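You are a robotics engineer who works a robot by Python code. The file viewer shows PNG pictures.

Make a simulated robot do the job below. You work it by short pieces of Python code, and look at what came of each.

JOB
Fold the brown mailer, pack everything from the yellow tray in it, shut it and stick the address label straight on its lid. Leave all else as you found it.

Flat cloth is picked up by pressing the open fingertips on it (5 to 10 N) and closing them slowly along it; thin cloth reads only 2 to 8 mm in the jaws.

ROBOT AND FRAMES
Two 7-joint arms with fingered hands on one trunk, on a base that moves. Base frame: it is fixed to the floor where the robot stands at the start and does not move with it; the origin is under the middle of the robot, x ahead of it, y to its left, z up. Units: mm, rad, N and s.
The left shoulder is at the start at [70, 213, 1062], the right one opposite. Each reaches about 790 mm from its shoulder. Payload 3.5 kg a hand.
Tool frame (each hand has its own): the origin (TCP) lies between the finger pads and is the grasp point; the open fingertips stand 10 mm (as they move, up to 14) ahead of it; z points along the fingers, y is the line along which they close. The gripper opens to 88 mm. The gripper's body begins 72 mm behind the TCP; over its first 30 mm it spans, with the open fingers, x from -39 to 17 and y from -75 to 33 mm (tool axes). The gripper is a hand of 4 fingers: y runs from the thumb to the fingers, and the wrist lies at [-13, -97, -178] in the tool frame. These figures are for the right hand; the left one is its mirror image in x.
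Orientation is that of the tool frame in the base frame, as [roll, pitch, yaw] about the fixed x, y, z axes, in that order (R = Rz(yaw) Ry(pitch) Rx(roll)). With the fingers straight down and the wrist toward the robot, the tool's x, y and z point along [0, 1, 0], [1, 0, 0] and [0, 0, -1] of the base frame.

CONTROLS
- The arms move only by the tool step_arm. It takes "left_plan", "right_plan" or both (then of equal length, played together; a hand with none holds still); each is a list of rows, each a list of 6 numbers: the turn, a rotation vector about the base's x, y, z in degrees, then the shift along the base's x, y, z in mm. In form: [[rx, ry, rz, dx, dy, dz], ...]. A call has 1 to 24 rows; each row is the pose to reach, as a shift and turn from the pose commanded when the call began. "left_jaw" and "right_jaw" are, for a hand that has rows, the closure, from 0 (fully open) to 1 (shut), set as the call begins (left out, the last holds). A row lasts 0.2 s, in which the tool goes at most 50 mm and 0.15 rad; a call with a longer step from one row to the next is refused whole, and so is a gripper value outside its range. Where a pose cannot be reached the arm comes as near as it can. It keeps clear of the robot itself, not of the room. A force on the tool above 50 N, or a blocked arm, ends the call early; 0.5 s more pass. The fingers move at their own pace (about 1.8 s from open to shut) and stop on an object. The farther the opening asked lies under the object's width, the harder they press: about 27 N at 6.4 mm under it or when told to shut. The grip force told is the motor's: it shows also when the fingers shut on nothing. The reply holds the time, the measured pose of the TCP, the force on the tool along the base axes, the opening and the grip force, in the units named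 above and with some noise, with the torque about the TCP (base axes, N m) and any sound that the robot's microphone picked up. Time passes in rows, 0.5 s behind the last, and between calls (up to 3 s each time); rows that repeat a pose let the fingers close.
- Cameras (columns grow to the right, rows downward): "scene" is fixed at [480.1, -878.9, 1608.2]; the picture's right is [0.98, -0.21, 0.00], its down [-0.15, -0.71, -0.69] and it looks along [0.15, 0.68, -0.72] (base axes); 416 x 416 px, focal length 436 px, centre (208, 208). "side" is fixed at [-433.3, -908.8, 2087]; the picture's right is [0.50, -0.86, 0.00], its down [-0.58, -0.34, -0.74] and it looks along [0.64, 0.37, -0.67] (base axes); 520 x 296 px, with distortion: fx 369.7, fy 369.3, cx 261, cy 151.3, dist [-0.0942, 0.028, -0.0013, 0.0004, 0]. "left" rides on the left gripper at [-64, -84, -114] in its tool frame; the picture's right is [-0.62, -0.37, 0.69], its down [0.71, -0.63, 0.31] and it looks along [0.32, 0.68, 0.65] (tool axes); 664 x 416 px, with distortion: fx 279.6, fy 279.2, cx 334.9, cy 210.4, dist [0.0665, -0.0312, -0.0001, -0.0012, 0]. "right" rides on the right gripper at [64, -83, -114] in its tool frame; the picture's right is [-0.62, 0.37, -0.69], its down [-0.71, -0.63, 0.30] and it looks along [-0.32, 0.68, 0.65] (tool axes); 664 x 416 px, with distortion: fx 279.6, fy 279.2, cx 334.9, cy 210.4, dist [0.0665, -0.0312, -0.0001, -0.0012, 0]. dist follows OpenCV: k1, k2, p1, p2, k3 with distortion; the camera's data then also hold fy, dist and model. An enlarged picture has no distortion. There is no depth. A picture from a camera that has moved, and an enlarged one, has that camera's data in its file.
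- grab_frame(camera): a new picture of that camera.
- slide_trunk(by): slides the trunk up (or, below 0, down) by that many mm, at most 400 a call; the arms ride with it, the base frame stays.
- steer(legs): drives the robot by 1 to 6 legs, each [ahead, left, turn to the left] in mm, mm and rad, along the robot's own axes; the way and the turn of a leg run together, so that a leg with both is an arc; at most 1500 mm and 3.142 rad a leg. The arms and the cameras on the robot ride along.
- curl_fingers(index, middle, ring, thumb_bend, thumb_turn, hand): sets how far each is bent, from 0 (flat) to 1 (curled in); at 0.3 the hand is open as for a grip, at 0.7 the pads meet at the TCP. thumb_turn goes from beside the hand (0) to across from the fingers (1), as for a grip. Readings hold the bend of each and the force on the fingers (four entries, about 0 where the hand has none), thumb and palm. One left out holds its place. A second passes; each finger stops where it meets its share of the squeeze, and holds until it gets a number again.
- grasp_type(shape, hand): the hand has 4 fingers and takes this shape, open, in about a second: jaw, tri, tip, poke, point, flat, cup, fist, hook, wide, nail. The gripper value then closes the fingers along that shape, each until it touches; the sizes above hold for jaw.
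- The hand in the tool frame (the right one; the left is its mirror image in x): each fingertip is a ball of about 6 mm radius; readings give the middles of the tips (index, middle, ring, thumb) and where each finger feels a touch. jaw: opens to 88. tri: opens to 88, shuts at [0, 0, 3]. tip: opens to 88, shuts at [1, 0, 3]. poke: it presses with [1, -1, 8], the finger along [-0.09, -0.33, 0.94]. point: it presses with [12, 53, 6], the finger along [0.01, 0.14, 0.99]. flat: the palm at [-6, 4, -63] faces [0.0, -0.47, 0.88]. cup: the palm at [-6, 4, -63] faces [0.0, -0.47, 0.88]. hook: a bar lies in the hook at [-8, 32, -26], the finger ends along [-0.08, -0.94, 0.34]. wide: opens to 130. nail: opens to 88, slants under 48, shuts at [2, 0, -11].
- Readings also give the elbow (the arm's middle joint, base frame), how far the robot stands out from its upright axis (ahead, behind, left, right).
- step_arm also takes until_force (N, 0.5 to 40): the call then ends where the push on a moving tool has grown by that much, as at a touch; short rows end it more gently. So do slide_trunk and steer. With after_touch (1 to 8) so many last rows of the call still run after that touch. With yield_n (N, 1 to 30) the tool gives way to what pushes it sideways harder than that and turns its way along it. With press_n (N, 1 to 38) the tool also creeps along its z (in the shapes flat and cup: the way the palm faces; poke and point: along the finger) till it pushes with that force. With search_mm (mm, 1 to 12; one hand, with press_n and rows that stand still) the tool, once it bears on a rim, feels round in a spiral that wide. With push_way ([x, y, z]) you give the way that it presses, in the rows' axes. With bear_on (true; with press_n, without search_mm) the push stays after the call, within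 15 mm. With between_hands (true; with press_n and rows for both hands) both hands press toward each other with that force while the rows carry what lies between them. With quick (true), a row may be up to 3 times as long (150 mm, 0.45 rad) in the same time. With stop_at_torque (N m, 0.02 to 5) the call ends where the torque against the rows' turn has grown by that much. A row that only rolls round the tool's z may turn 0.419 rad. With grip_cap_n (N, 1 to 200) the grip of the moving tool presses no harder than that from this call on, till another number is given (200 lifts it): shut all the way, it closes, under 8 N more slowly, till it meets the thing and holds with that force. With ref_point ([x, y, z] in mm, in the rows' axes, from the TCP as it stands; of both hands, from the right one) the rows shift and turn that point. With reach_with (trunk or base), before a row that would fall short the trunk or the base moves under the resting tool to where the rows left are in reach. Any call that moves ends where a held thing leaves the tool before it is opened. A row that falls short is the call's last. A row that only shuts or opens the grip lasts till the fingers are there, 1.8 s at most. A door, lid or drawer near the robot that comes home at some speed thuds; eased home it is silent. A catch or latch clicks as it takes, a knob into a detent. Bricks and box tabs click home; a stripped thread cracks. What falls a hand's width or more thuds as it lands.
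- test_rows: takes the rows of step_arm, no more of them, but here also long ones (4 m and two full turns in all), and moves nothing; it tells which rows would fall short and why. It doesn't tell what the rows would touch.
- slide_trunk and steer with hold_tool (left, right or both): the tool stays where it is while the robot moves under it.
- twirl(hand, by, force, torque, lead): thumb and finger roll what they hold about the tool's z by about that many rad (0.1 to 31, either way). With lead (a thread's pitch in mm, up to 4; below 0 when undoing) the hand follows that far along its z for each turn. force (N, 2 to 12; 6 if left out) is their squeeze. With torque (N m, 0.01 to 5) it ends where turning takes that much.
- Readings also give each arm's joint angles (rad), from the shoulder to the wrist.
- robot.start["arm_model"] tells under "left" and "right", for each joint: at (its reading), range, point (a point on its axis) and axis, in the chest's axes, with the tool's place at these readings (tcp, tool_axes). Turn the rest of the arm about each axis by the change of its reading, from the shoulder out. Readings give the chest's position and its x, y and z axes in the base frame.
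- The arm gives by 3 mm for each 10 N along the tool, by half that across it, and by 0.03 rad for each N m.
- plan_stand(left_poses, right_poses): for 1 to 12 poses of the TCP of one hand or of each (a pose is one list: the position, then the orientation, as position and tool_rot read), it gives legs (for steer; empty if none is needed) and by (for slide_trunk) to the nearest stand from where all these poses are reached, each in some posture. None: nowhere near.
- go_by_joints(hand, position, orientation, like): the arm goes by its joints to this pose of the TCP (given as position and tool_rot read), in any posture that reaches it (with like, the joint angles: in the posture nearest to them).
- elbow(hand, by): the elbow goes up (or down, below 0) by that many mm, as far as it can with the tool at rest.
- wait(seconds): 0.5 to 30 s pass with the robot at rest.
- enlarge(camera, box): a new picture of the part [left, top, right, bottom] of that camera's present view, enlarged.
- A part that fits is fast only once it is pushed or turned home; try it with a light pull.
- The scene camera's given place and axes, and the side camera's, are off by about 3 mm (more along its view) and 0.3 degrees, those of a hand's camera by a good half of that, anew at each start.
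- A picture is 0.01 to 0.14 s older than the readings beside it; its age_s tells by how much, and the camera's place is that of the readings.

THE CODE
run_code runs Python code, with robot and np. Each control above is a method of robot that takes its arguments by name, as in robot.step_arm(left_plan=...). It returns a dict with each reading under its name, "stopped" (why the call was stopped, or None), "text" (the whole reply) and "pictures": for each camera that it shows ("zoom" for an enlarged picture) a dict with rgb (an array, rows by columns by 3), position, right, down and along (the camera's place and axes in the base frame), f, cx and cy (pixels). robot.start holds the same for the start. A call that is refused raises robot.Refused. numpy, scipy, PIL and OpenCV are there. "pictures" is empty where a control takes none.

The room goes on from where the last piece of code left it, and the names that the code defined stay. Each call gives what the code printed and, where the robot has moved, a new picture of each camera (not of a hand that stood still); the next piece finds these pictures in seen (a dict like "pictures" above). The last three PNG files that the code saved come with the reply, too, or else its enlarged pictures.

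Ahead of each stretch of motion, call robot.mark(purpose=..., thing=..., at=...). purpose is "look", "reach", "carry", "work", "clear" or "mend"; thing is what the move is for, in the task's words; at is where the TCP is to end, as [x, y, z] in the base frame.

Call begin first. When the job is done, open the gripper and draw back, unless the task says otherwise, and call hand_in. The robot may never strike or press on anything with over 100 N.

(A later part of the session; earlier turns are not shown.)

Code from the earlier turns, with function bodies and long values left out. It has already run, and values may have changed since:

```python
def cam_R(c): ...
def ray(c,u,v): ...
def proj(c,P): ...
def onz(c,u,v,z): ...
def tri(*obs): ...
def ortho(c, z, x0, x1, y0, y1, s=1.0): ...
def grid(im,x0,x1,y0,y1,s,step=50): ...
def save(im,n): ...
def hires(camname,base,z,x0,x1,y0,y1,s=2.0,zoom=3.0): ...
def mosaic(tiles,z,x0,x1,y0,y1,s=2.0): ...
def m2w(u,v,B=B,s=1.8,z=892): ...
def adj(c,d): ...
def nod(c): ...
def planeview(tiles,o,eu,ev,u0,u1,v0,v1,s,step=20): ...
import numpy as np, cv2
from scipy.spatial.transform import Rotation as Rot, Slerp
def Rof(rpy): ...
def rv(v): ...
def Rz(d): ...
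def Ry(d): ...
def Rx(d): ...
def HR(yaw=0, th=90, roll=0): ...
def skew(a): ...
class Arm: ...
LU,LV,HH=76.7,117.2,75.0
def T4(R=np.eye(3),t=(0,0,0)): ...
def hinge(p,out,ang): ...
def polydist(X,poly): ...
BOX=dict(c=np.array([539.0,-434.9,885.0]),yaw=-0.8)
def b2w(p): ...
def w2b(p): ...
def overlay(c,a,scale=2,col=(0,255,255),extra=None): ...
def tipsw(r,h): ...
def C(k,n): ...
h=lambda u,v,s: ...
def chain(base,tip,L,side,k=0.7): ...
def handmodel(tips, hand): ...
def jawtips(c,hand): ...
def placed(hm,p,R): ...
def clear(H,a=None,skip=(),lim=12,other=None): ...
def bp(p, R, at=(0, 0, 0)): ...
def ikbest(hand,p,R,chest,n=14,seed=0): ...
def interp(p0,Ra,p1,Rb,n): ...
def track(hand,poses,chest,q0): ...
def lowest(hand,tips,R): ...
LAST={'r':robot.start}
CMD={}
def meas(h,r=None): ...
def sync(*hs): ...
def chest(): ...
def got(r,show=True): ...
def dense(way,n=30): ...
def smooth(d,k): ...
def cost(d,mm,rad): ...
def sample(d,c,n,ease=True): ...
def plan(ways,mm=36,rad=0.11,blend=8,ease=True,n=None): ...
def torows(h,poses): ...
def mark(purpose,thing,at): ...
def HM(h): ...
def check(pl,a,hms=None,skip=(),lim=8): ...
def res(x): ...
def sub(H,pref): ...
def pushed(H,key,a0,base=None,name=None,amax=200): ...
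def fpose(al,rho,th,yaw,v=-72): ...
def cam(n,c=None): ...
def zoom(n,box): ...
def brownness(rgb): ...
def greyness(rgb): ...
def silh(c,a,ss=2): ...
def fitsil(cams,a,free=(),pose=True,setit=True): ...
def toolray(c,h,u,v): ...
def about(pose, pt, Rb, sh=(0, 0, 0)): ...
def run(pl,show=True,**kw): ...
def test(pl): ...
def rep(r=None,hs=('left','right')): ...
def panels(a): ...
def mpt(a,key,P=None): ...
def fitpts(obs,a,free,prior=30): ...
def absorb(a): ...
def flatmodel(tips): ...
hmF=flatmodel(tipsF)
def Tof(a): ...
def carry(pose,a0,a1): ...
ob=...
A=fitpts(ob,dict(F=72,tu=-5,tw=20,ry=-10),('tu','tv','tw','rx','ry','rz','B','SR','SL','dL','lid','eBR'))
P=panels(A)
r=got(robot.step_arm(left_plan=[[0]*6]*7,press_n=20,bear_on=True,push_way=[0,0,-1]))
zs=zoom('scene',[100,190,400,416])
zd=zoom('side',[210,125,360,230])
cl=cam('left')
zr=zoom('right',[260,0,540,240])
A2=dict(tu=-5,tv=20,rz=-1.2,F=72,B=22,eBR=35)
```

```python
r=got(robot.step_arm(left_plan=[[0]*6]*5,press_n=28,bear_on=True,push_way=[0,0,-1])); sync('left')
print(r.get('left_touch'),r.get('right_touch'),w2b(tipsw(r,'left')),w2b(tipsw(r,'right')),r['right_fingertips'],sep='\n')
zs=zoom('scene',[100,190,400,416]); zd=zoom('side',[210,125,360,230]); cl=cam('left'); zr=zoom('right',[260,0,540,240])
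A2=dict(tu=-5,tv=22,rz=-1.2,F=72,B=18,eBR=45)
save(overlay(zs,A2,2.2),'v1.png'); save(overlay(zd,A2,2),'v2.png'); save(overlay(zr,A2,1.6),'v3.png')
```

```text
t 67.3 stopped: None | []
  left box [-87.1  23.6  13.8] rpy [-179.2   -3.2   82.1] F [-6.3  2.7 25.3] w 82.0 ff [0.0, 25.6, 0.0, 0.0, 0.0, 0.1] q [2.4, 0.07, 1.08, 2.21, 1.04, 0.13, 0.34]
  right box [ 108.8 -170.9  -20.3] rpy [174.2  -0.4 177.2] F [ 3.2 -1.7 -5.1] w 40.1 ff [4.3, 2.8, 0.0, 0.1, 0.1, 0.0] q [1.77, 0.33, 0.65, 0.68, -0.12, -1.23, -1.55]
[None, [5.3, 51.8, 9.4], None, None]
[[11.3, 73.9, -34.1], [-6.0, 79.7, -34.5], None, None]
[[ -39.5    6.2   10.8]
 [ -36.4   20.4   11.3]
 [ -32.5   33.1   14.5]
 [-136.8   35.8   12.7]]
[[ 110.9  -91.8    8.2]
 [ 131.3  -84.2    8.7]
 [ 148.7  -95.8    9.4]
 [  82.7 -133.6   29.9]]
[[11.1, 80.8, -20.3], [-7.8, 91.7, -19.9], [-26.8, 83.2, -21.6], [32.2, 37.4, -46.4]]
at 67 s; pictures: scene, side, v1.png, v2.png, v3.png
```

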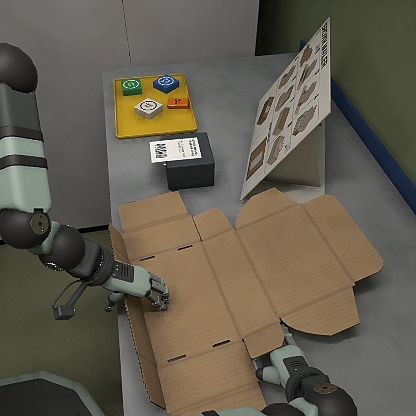

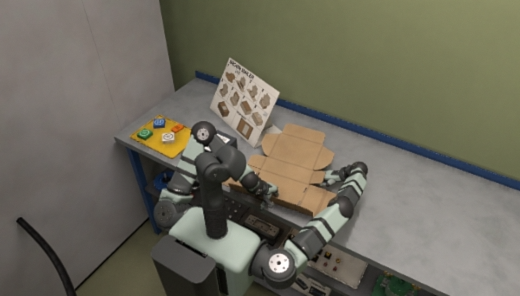

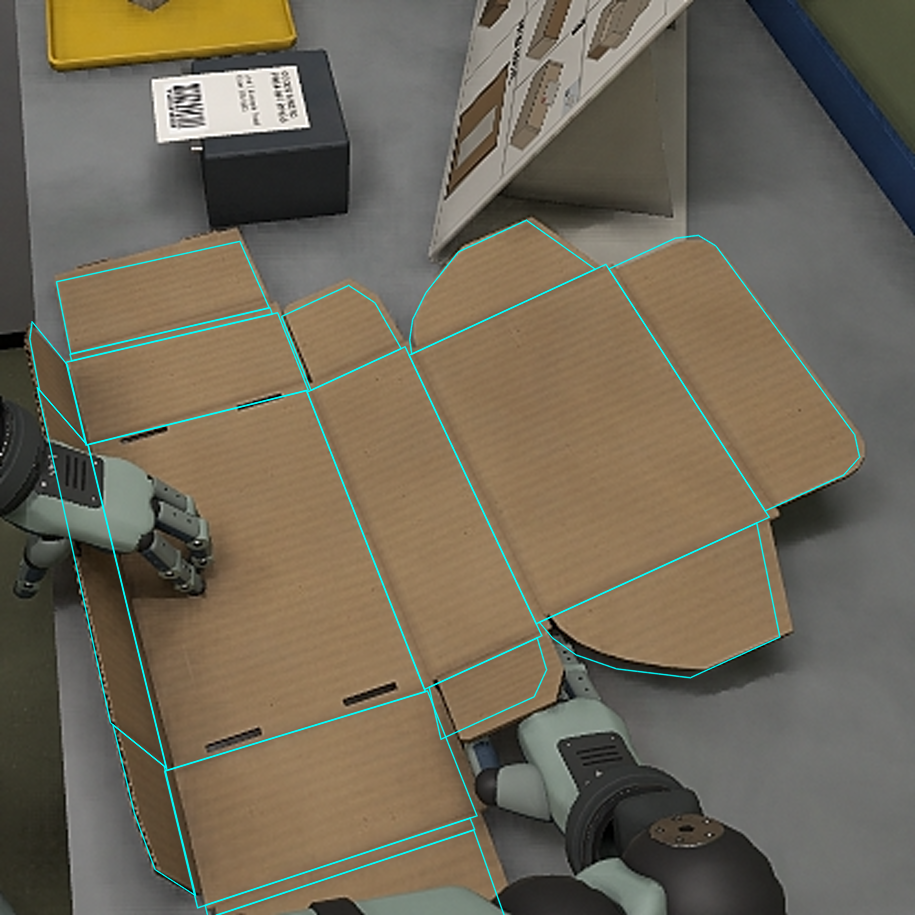

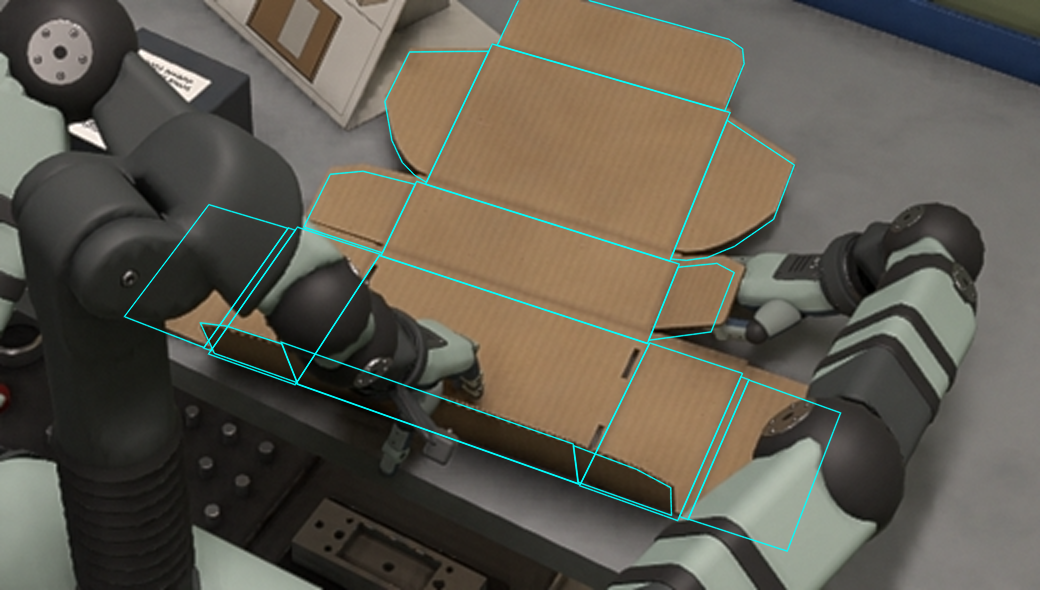

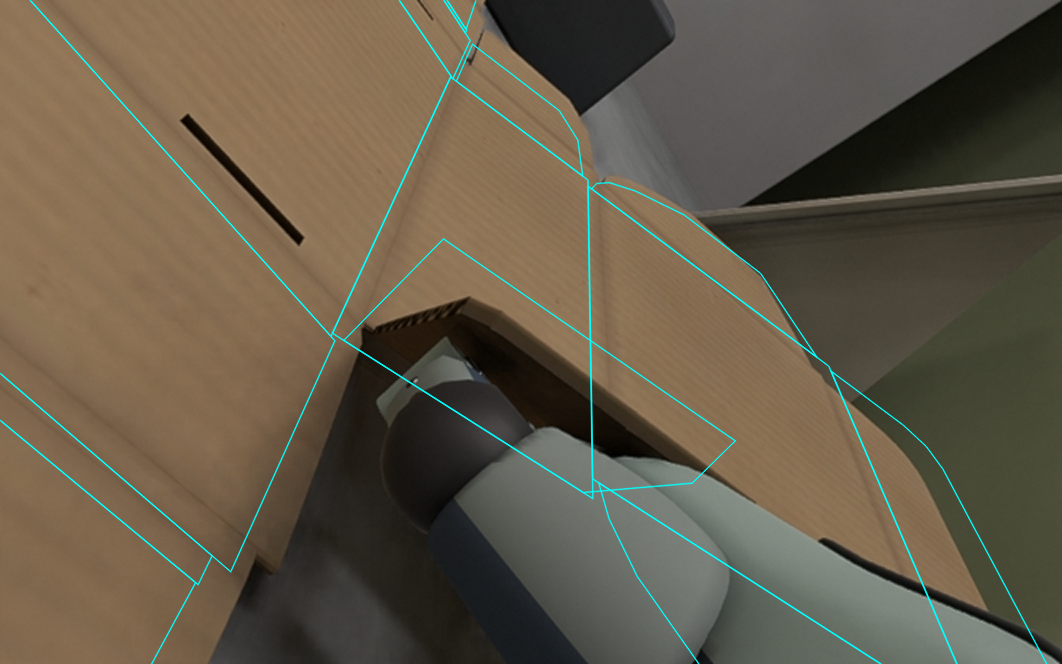

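```python
BOX['c']=b2w((-3,21,0)); BOX['yaw']+=-1.2; print(BOX)
r=LAST['r']; tipsF=np.array(r['right_fingertips']); hmF=flatmodel(tipsF); fi=tipsF[0]; fm=tipsF[1]
pC,RC=CMD['right']; Z=Rz(BOX['yaw']); Rb=Z.T@RC; ib=w2b(pC+RC@fi); print('index cmd',ib,'meas',w2b(tipsw(r,'right')))
def bpose(al,rho,v,Rb_,at): return bp((LU+rho*np.cos(np.radians(al)),v,rho*np.sin(np.radians(al))),Rb_,at)
al0=np.degrees(np.arctan2(ib[2],ib[0]-LU)); rho0=np.hypot(ib[2],ib[0]-LU); print(al0,rho0)
way=[bpose(al0+da,rho0+dr,ib[1]+dv,Ry(-ro)@Rb,fi) for da,dr,dv,ro in ((8,0,1,12),(16,0,2,21),(24,1,3,28),(33,6,4,30),(42,11,6,30),(50,15,8,30))]
pl=plan({'right':way},mm=7,rad=0.055,blend=8)
a=10; angs=[]; es=[]
for p,R in pl['right']:
    H=placed(hmF,p,R); a=pushed(H,'B',a); angs.append(a); es.append(pushed(H,'eBR',0,dict(B=a)))
print(angs,es); check(pl,lambda i:dict(F=72,B=angs[i],eBR=es[i]),{'right':hmF},skip=('B','eBR'),lim=5); test(pl)
```

```text
{'c': array([ 531.6, -431.1,  881. ]), 'yaw': np.float64(5.468723910351814)}
index cmd [ 117.5 -108.9   11.7] meas [[ 116.2 -110.4    8.2]
 [ 136.5 -102.3    8.7]
 [ 154.1 -113.6    9.4]
 [  88.9 -152.7   29.9]]
15.981992118810235 42.43073467962382
[43, 45, 47, 50, 53, 57, 61, 65, 70, 75, 79, 83, 86] [37, 37, 42, 37, 38, 37, 36, 37, 37, 37, 39, 40, 42]
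right 13 rows; ik err 0.0 margin 0.67 q end [ 2.1  0.5  0.4  1.4 -0.3 -0.6 -1.8]
   11 {'dR': ('index1', 3.9)}
   12 {'dR': ('index1', 0.8)}
test: every row is in reach
at 67 s; pictures: scene, side
```

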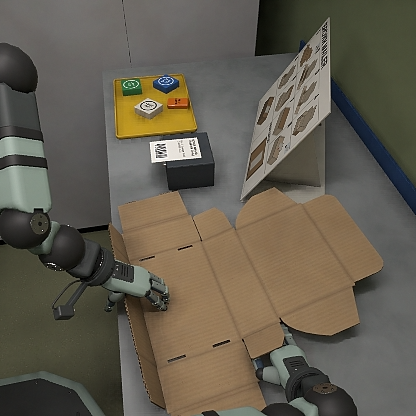

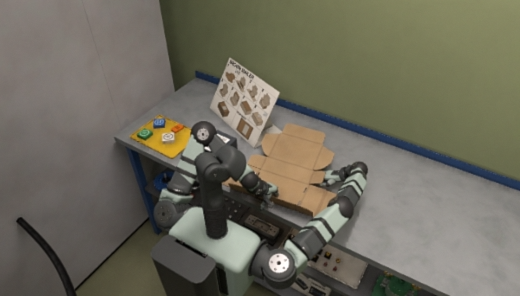

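```python
pl=plan({'right':way[:-1]},mm=7,rad=0.055,blend=8)
mark('work','brown mailer: fold the back wall up',pl['right'][-1][0])
r=run(pl)
print(r.get('left_touch'),r.get('right_touch'),w2b(tipsw(r,'left')),w2b(tipsw(r,'right')),r['right_fingertips'],sep='\n')
zs=zoom('scene',[100,150,400,416]); zd=zoom('side',[210,100,370,230]); cl=cam('left'); cr=cam('right')
A2=dict(F=72,B=68,eBR=38)
save(overlay(zs,A2,2.2),'v1.png'); save(overlay(zd,A2,2),'v2.png'); save(overlay(cr,A2,1.6),'v3.png')
```

```text
t 70.2 stopped: None | []
  left box [-83.6   3.2  12. ] rpy [-179.3   -3.4   82.3] F [-4.7  5.5 22.2] w 83.4 ff [0.1, 22.8, 0.0, 0.0, 0.0, 0.0] q [2.4, 0.07, 1.07, 2.2, 1.04, 0.14, 0.34]
  right box [ 121.4 -184.6   16.6] rpy [170.1  29.8 176.4] F [ 4.  -5.8 -5.6] w 41.1 ff [8.2, 0.0, 0.1, 0.0, 0.0, 0.0] q [2.08, 0.56, 0.54, 1.35, -0.2, -0.56, -1.9]
[None, [6.3, 54.5, 8.0], None, None]
[[9.3, 71.9, -29.0], None, None, None]
[[ -35.5  -13.     9.1]
 [ -31.4    1.3    9.5]
 [ -29.2   13.9   12.9]
 [-133.5   14.2   10.8]]
[[ 114.2 -111.4   37.6]
 [ 131.  -100.8   48.7]
 [ 139.2 -108.2   60.9]
 [  72.7 -147.7   45.9]]
[[5.7, 74.8, -14.8], [-12.7, 88.1, -14.7], [-26.8, 83.2, -21.6], [32.2, 37.4, -46.4]]
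at 71 s; pictures: scene, right, side, v1.png, v2.png, v3.png
```

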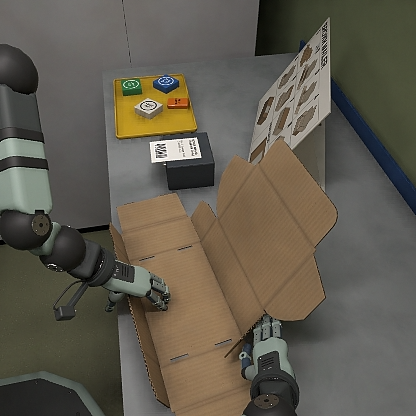

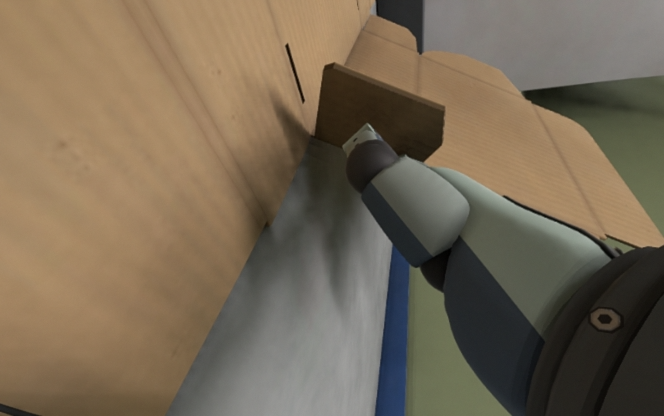

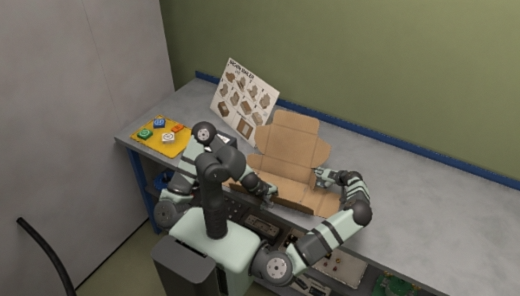

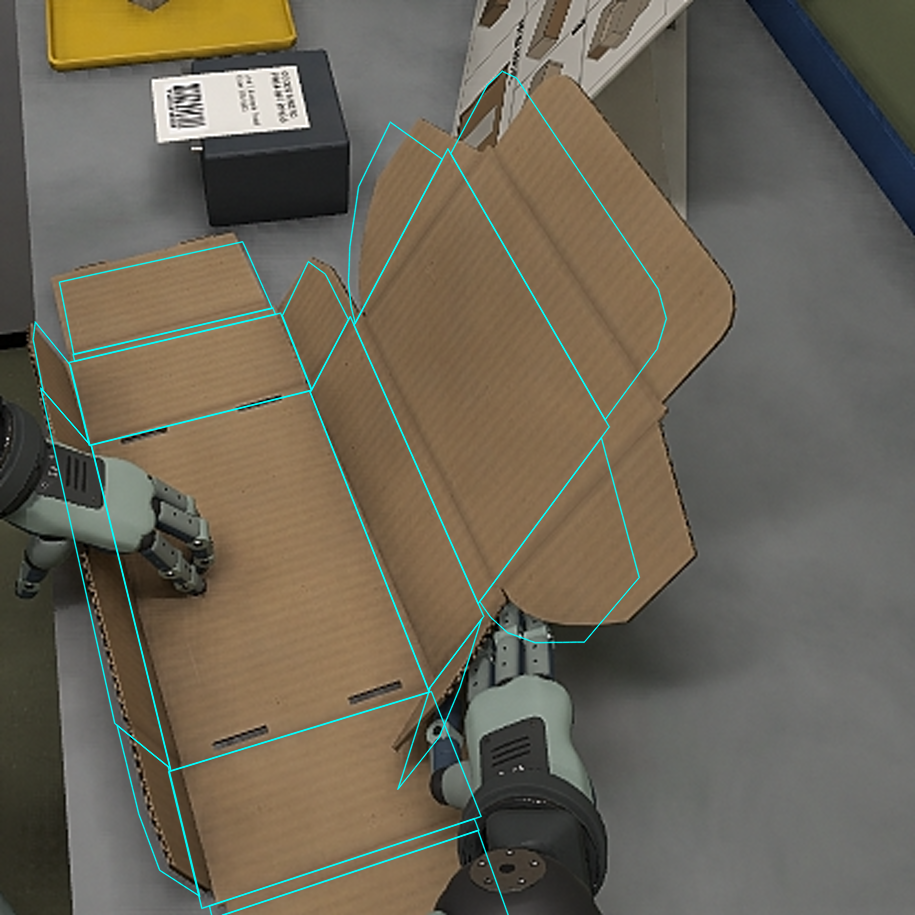

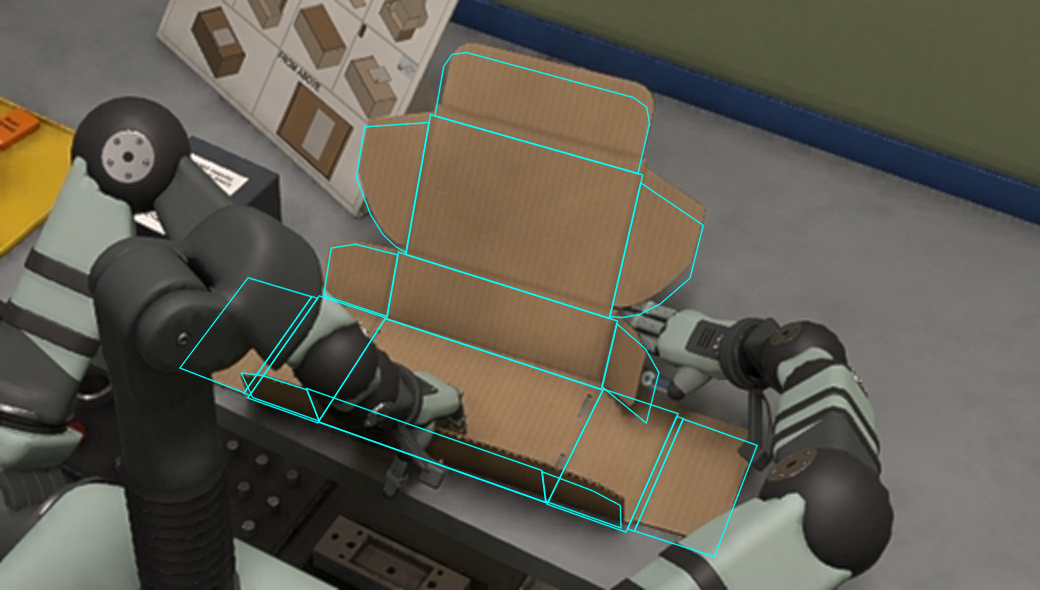

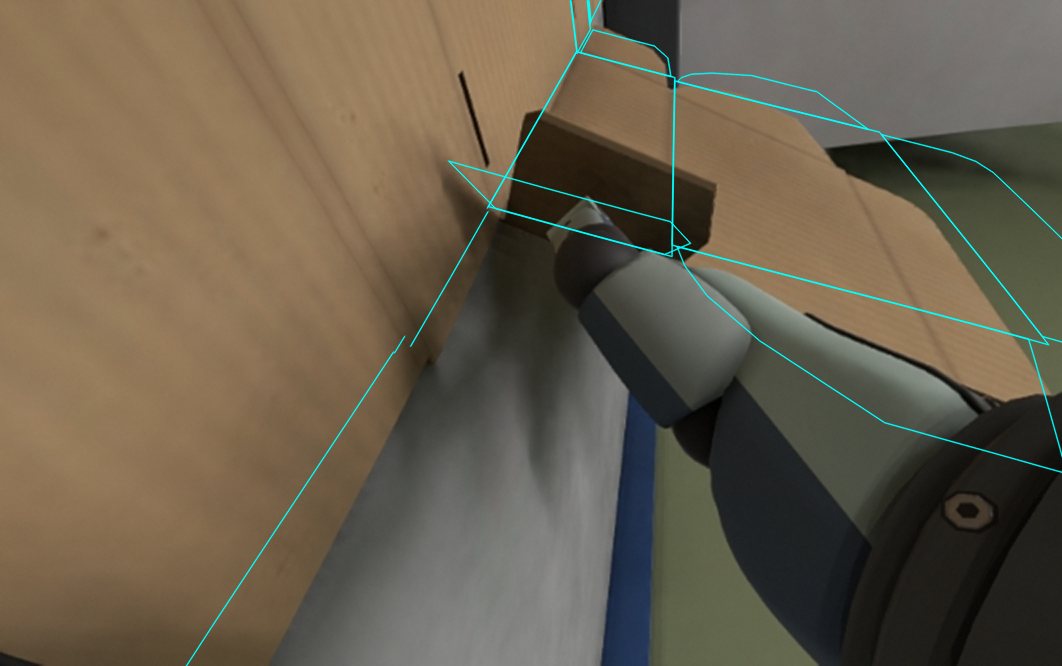

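```python
ob=[(zs,2.2,(394,746),('eBR',1)),(zs,2.2,(628,622),('dR',4)),(zs,2.2,(696,553),('dR',5)),(zs,2.2,(666,409),('lid',3)),(zs,2.2,(422,120),('dL',5)),
(zs,2.2,(376,691),'RB'),(zs,2.2,(241,737),'RF'),(zs,2.2,(259,403),'LB'),(zs,2.2,(144,435),'LF'),(zs,2.2,(51,279),('IL',3)),(zs,2.2,(233,233),('IL',2)),(zs,2.2,(313,258),('eBL',2)),
(zd,2,(586,405),'RB'),(zd,2,(560,464),'RF'),(zd,2,(706,210),('dR',5)),(zd,2,(646,160),('lid',3)),
(cr,1.6,(474,118),'RB'),(cr,1.6,(501,216),('base',1)),(cr,1.6,(431,362),('SR',2)),(cr,1.6,(532,111),('eBR',1)),(cr,1.6,(716,185),('eBR',2))]
A=fitpts(ob,dict(F=72,B=57,eBR=50),('tu','tv','tw','rx','ry','rz','B','lid','eBR'))
save(overlay(zs,A,2.2),'v1.png');save(overlay(cr,A,1.6),'v3.png')
P=panels(A); print(P['base'],P['B'],P['eBR'],sep='\n'); p,R=meas('right'); print('touch',w2b(p+R@np.array(r['right_touch'][0])))
```

```text
{'tu': 2.9, 'tv': 0.9, 'tw': 3.5, 'rx': 0.1, 'ry': 0.5, 'rz': 1.8, 'B': 60.0, 'lid': -0.8, 'eBR': 56.3}
res mm [5.9, 0.9, 2.6, 2.3, 0.8, 0.5, 0.7, 0.6, 1.2, 1.1, 3.1, 1.3, 0.6, 1.4, 1.3, 0.5, 2.3, 1.0, 1.3, 0.9, 3.1]
[[ -70.1 -118.6    2.8]
 [  83.2 -113.8    1.4]
 [  75.9  120.5    1.8]
 [ -77.4  115.6    3.2]]
[[  83.2 -112.3    1.4]
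 [  75.9  119.     1.8]
 [ 114.   120.    66.5]
 [ 121.2 -111.2   66.1]]
[[  84.7 -112.3    4. ]
 [  34.2 -154.1   34.5]
 [  61.6 -153.3   81. ]
 [  85.3 -138.5   80.7]
 [ 119.7 -111.3   63.5]]
touch [ 103.7 -115.1   47.5]
at 71 s; pictures: v1.png, v3.png
```

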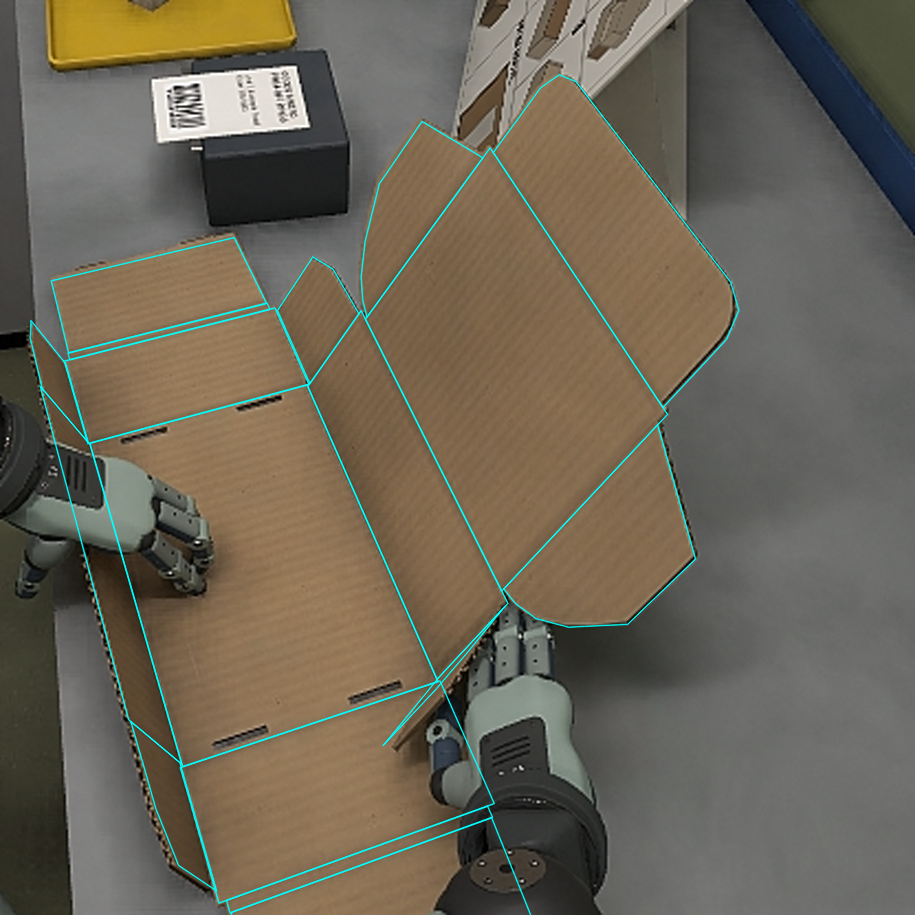

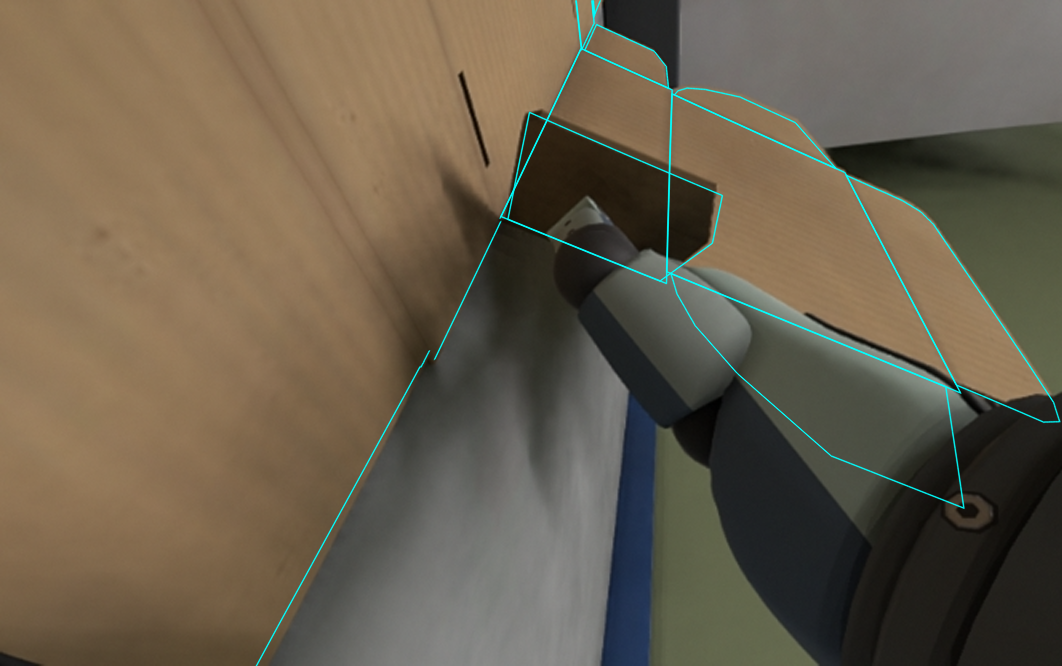

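```python
absorb(A); r=LAST['r']
tp=np.array([13.0,75.0,-35.0])   # contact place on the unloaded index
pC,RC=CMD['right']; Z=Rz(BOX['yaw']); Rb=Z.T@RC; cb=w2b(pC+RC@fi); print('index tip cmd',cb)
Rend=Ry(-4)@HR(96,92); sl=Slerp([0,1],Rot.from_matrix([Rb,Rend]))
al0=np.degrees(np.arctan2(cb[2]-2,cb[0]-LU)); rho0=np.hypot(cb[2]-2,cb[0]-LU); print(al0,rho0)
def bpose(al,rho,v,Rb_,at): return bp((LU+rho*np.cos(np.radians(al)),v,2+rho*np.sin(np.radians(al))),Rb_,at)
way=[bpose(al0+(77-al0)*t,rho0+(57-rho0)*t,cb[1]+(-101-cb[1])*t,sl(t).as_matrix(),fi) for t in (0.25,0.5,0.75,1)]
pl=plan({'right':way},mm=8,rad=0.06,blend=8)
a=10; angs=[]; es=[]
for p,R in pl['right']:
    H=placed(hmF,p-[0,0,2.5],R); a=pushed(H,'B',a); angs.append(a); es.append(pushed(H,'eBR',0,dict(B=a)))
print(angs,es); check(pl,lambda i:dict(F=72,B=angs[i],eBR=es[i]),{'right':hmF},skip=('B','eBR'),lim=5); test(pl)
```

```text
BOX {'c': array([ 534.4, -429.9,  881. ]), 'yaw': np.float64(7.268723910351814)}
index tip cmd [  98.8 -107.    45.3]
62.94491151432495 48.6238594067871
[10, 10, 10, 10, 10, 10, 10, 10, 10, 10] [0, 0, 0, 0, 0, 0, 0, 0, 0, 0]
right 10 rows; ik err 0.0 margin 0.44 q end [ 1.8  0.2  0.6  0.5 -0.1 -1.5 -1.7]
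test: every row is in reach
at 71 s; pictures: scene, side
```

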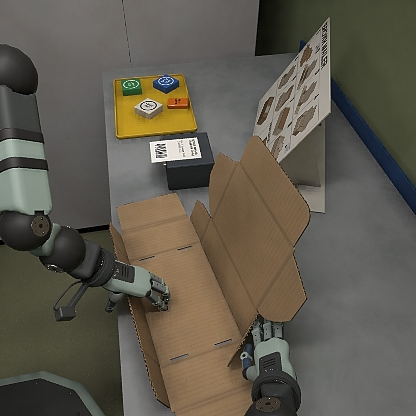

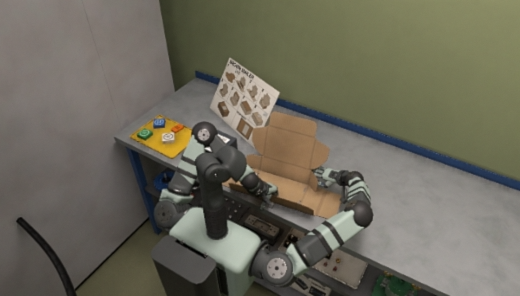

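```python
r=got(robot.wait(seconds=0.5))
print(r.get('left_touch'),r.get('right_touch'),w2b(tipsw(r,'left')),w2b(tipsw(r,'right')),r['right_fingertips'],sep='\n')
zs=zoom('scene',[100,120,400,416]); cr=cam('right')
A2=dict(F=72,B=72,eBR=38,tw=2)
save(overlay(zs,A2,2.2),'v1.png'); save(overlay(cr,A2,1.6),'v3.png')
zz=zoom('scene',[220,290,300,390]); save(cv2.resize(zz['rgb'],None,fx=2,fy=2,interpolation=cv2.INTER_CUBIC),'v2.png')
```

```text
t 71.9 stopped: None | []
  left box [-85.6   4.9  10.7] rpy [-179.6   -3.3   82.5] F [-2.9  6.5 27.9] w 83.3 ff [0.0, 26.9, 0.0, 0.1, 0.0, 0.1] q [2.39, 0.06, 1.07, 2.2, 1.04, 0.14, 0.35]
  right box [ 112.3 -190.6   18.1] rpy [169.3  29.6 176.2] F [ 3.4 -6.9 -0.6] w 41.8 ff [7.0, 0.0, 0.0, 0.0, 0.3, 0.1] q [2.08, 0.56, 0.55, 1.35, -0.21, -0.57, -1.9]
[None, [5.7, 53.1, 9.0], None, None]
[[9.8, 74.1, -31.6], None, None, [33.7, 45.9, -47.7]]
[[ -38.1  -12.6    8. ]
 [ -34.3    0.5    8.3]
 [ -31.    14.2   11.8]
 [-135.2   17.3    9.3]]
[[ 104.6 -111.6   44.9]
 [ 119.8 -105.    51.6]
 [ 134.6 -116.5   61.1]
 [  65.8 -153.7   48.6]]
[[6.5, 81.1, -19.8], [-8.7, 90.2, -17.2], [-27.9, 81.9, -18.7], [30.8, 36.6, -46.6]]
at 72 s; pictures: scene, side, v1.png, v3.png, v2.png
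```

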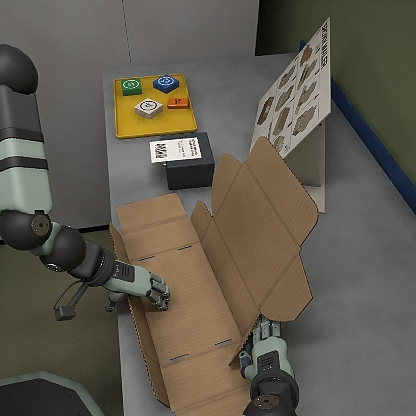

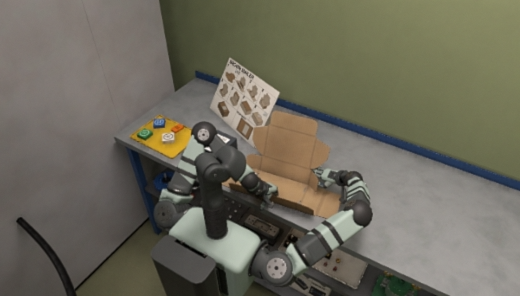

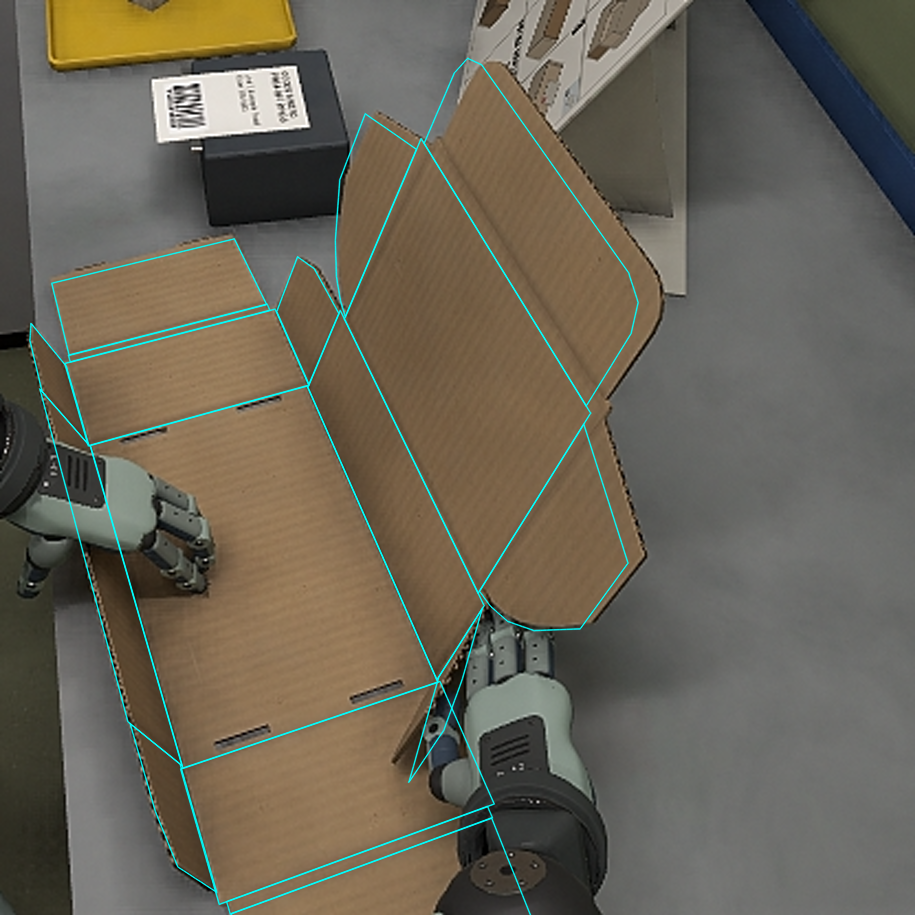

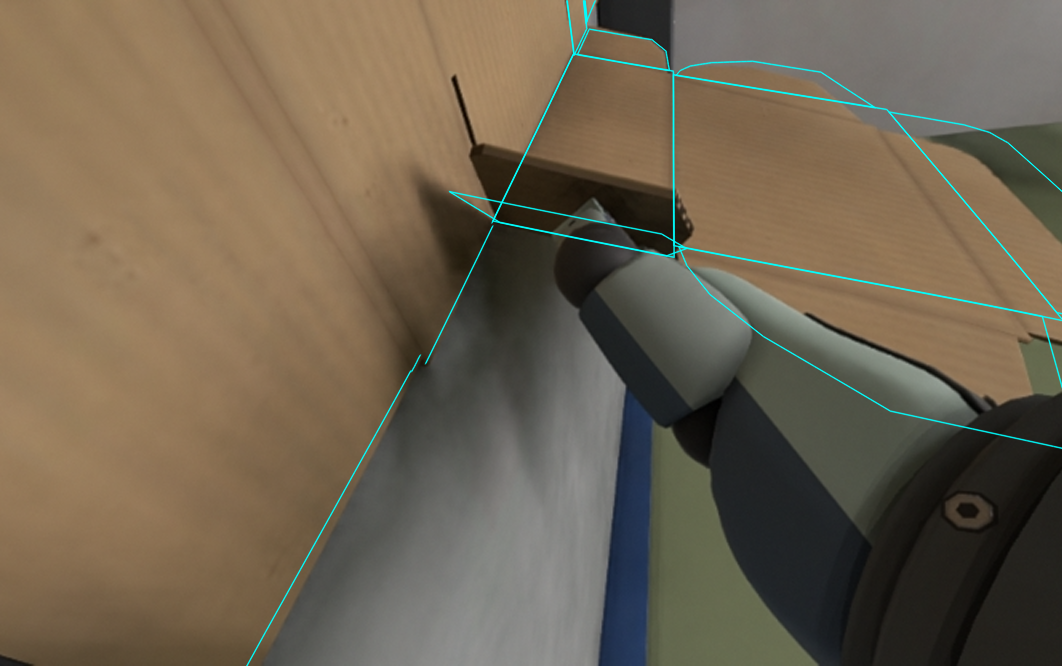

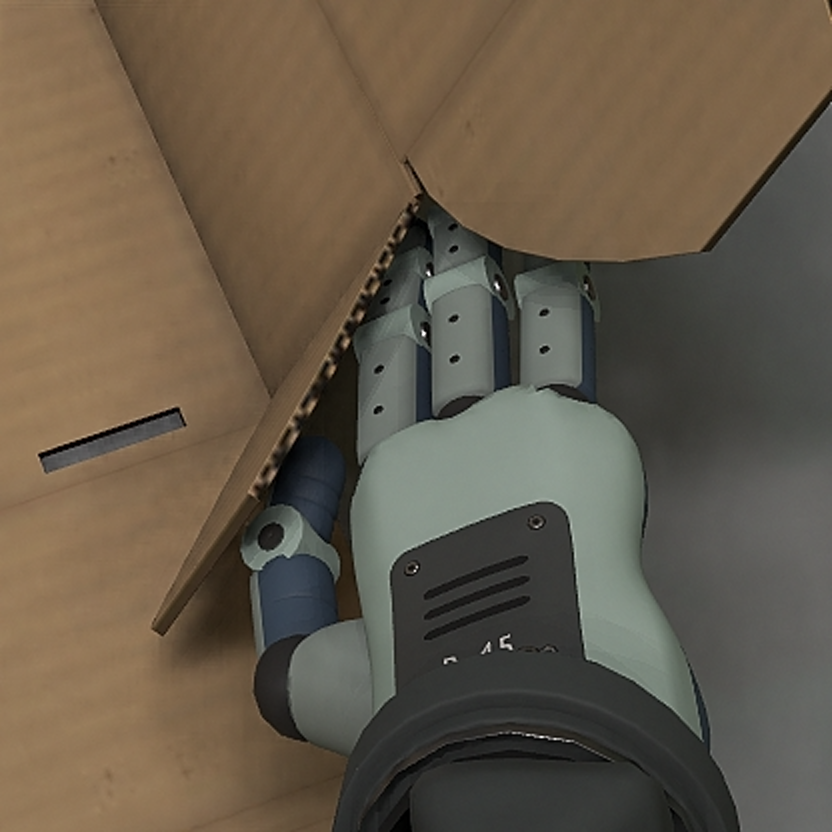

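```python
Rend=Ry(-4)@HR(93,92); sl=Slerp([0,1],Rot.from_matrix([Rb,Rend]))
way=[bpose(al0+(79-al0)*t,rho0+(56-rho0)*t,cb[1]+(-102-cb[1])*t,sl(t).as_matrix(),fi) for t in (0.25,0.5,0.75,1)]
pl=plan({'right':way},mm=8,rad=0.06,blend=8)
def wallang(p,R,hm):
    H=placed(hm,p-[0,0,2.5],R); ib=w2b(p+R@fi); return pushed(H,'B',int(np.degrees(np.arctan2(ib[2]-2,ib[0]-LU)))),H
angs=[]; es=[]
for p,R in pl['right']:
    a,H=wallang(p,R,hmF); angs.append(a); es.append(pushed(H,'eBR',15,dict(B=a)))
print(angs,es); check(pl,lambda i:dict(F=72,B=angs[i],eBR=es[i]),{'right':hmF},skip=('B','eBR'),lim=5)
if test(pl):
    mark('work','brown mailer: fold the back wall up',pl['right'][-1][0])
    r=run(pl)
    print(r.get('left_touch'),r.get('right_touch'),w2b(tipsw(r,'left')),w2b(tipsw(r,'right')),r['right_fingertips'],sep='\n')
    zs=zoom('scene',[100,120,400,416]); cr=cam('right')
    A2=dict(F=72,B=85,eBR=35,tw=2)
    save(overlay(zs,A2,2.2),'v1.png'); save(overlay(cr,A2,1.6),'v3.png')
    zz=zoom('scene',[210,280,290,380]); save(cv2.resize(zz['rgb'],None,fx=2,fy=2,interpolation=cv2.INTER_CUBIC),'v2.png')
```

```text
[84, 85, 85, 86, 87, 87, 88, 88, 88] [41, 41, 41, 40, 39, 38, 35, 15, 15]
right 9 rows; ik err 0.0 margin 0.62 q end [ 1.9  0.2  0.6  0.7 -0.1 -1.4 -1.7]
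   1 {'dR': ('index1', 4.3)}
   2 {'dR': ('index1', 1.9)}
   3 {'dR': ('index1', -0.6)}
   4 {'dR': ('index1', -2.3)}
   5 {'lid': ('index2', 3.9), 'dR': ('index1', -3.1)}
   6 {'lid': ('index2', 3.6), 'dR': ('palm', -3.1)}
   7 {'lid': ('index2', 2.3), 'dR': ('palm', -2.9)}
   8 {'lid': ('index2', 1.3), 'dR': ('palm', -2.0)}
test: every row is in reach
t 74.4 stopped: None | []
  left box [-85.5   5.   10.3] rpy [-179.6   -3.4   82.3] F [-4.   6.3 28.4] w 83.4 ff [0.2, 29.4, 0.0, 0.0, 0.1, 0.1] q [2.39, 0.06, 1.07, 2.2, 1.04, 0.15, 0.35]
  right box [ 102.3 -182.1   42. ] rpy [-177.8    4.4 -169.5] F [ 2.2 -1.5 -1. ] w 42.7 ff [2.6, 0.0, 0.1, 0.1, 0.1, 0.0] q [1.94, 0.24, 0.56, 0.7, -0.05, -1.35, -1.71]
[None, [5.2, 53.3, 8.7], None, None]
[[13.7, 41.6, -56.7], None, None, None]
[[ -38.   -12.7    7.6]
 [ -34.2    0.4    7.9]
 [ -30.8   14.    11.5]
 [-135.1   17.6    8.8]]
[[  93.7 -100.    60.6]
 [ 105.2  -92.1   55.9]
 [ 124.2  -98.3   60.5]
 [  72.9 -145.9   89.2]]
[[2.6, 81.7, -21.9], [-8.9, 89.1, -16.6], [-27.9, 81.7, -19.5], [23.6, 35.9, -50.5]]
at 75 s; pictures: scene, right, side, v1.png, v3.png, v2.png
```

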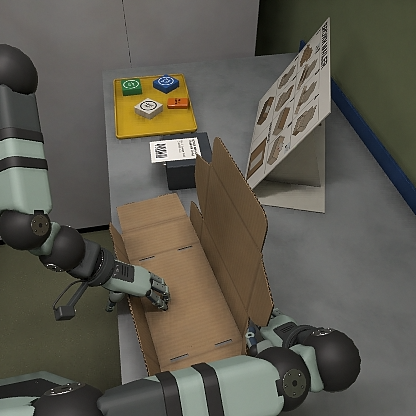

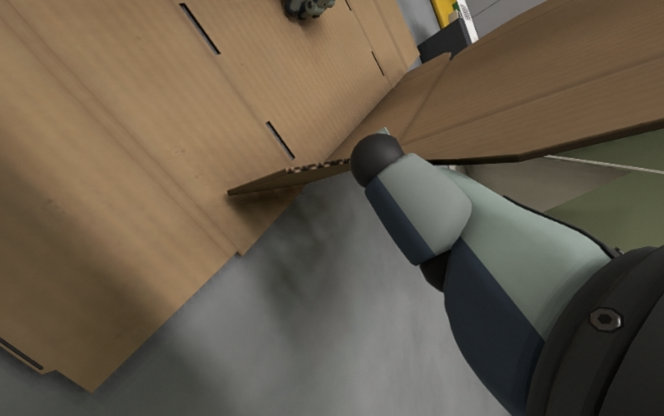

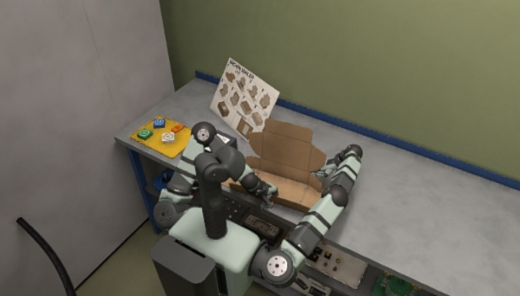

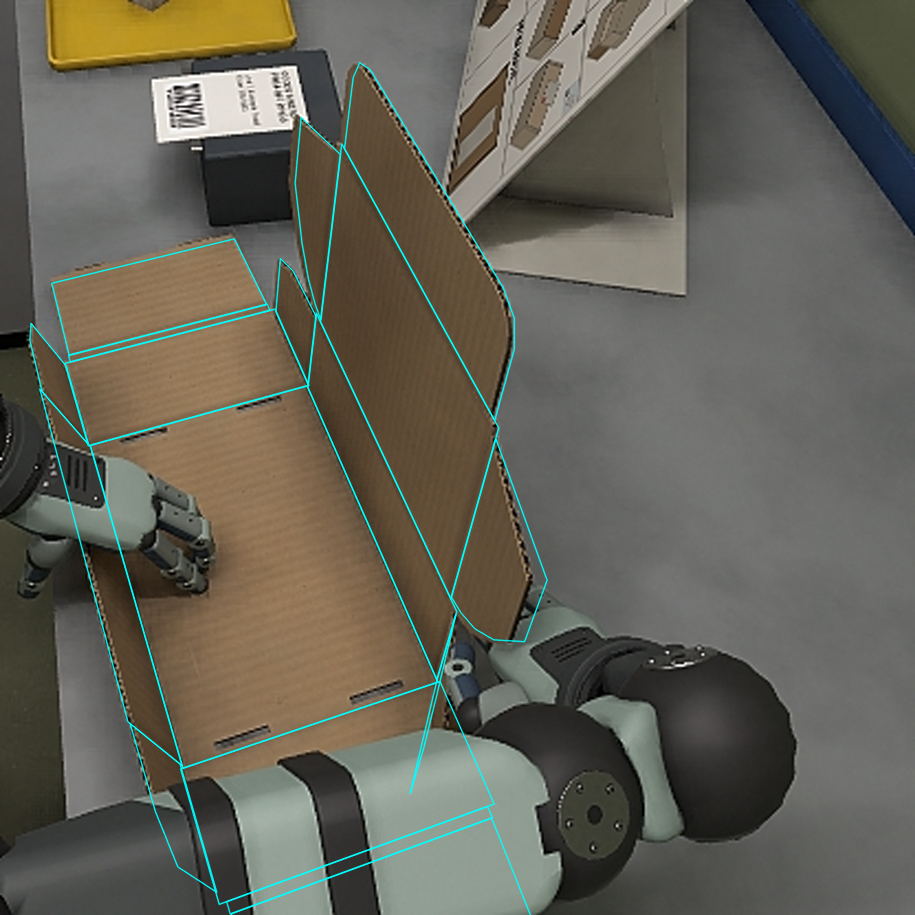

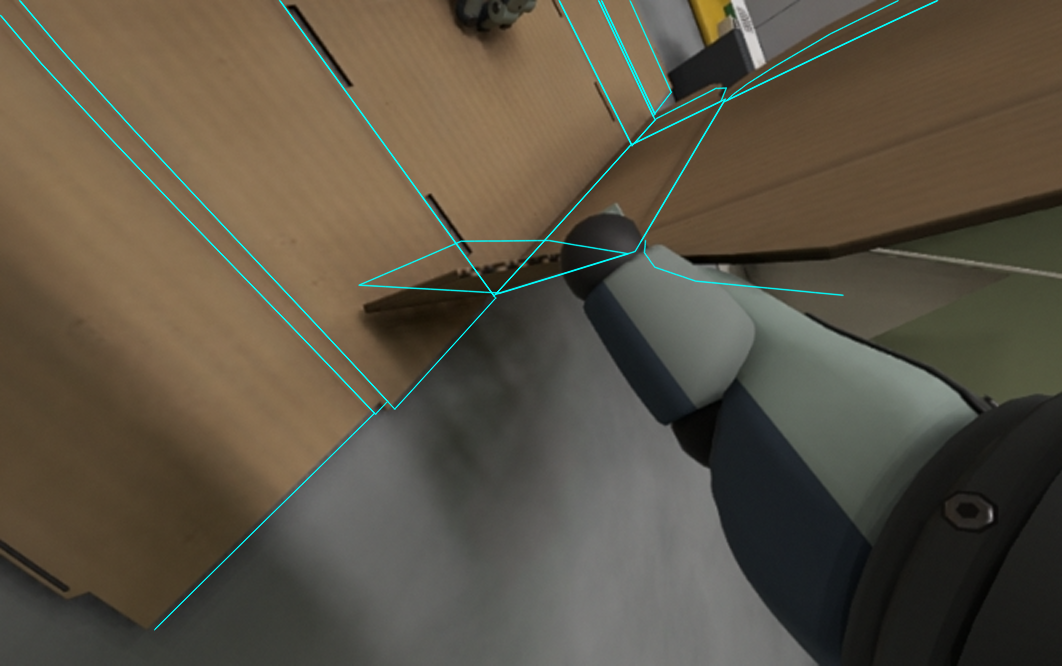

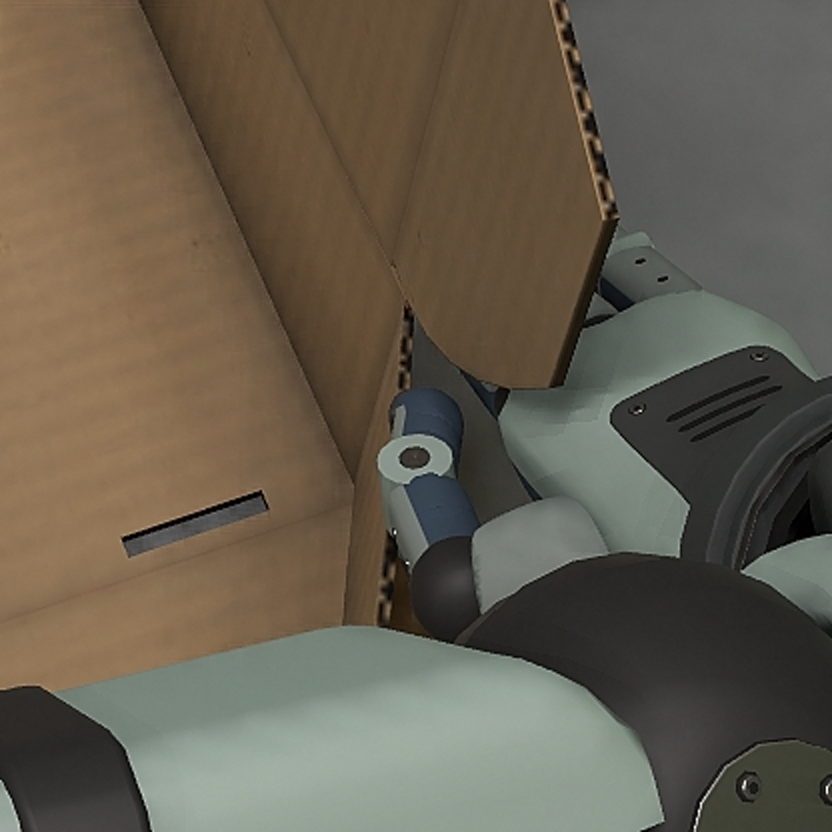

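```python
r=LAST['r']; tipsF=np.array(r['right_fingertips']); hmF=flatmodel(tipsF); fi=tipsF[0]
P85=CMD['right']
def bturn(d,roll=None):
    p,R=about(P85,(LU,0,2),Ry(-d))
    if roll is not None:
        c=p+R@np.array([13.7,60,-40.]); Z=Rz(BOX['yaw']); R2=Z@Ry(-roll)@Z.T@P85[1]; p=c-R2@np.array([13.7,60,-40.]); R=R2
    return p,R
full=plan({'right':[bturn(d) for d in (10,20,30,40,52)]},mm=10,rad=0.06,blend=5)
check(full,lambda i:dict(F=72,B=85+52*(i+1)/len(full['right'])),{'right':hmF},skip=('B','dR','lid'),lim=5); test(full)
pl=plan({'right':[bturn(d) for d in (9,18,27)]},mm=8,rad=0.055,blend=5)
```

```text
right 16 rows; ik err 0.0 margin 0.57 q end [ 2.4  0.6  0.2  1.9 -0.4 -0.  -2.3]
   8 {'eBR': ('index2', 4.9)}
   9 {'eBR': ('index2', 4.2)}
   10 {'eBR': ('index2', 3.9)}
   11 {'eBR': ('index2', 3.8)}
   12 {'eBR': ('index2', 3.9)}
   13 {'eBR': ('index2', 4.5)}
test: every row is in reach
at 75 s; pictures: scene, side
```

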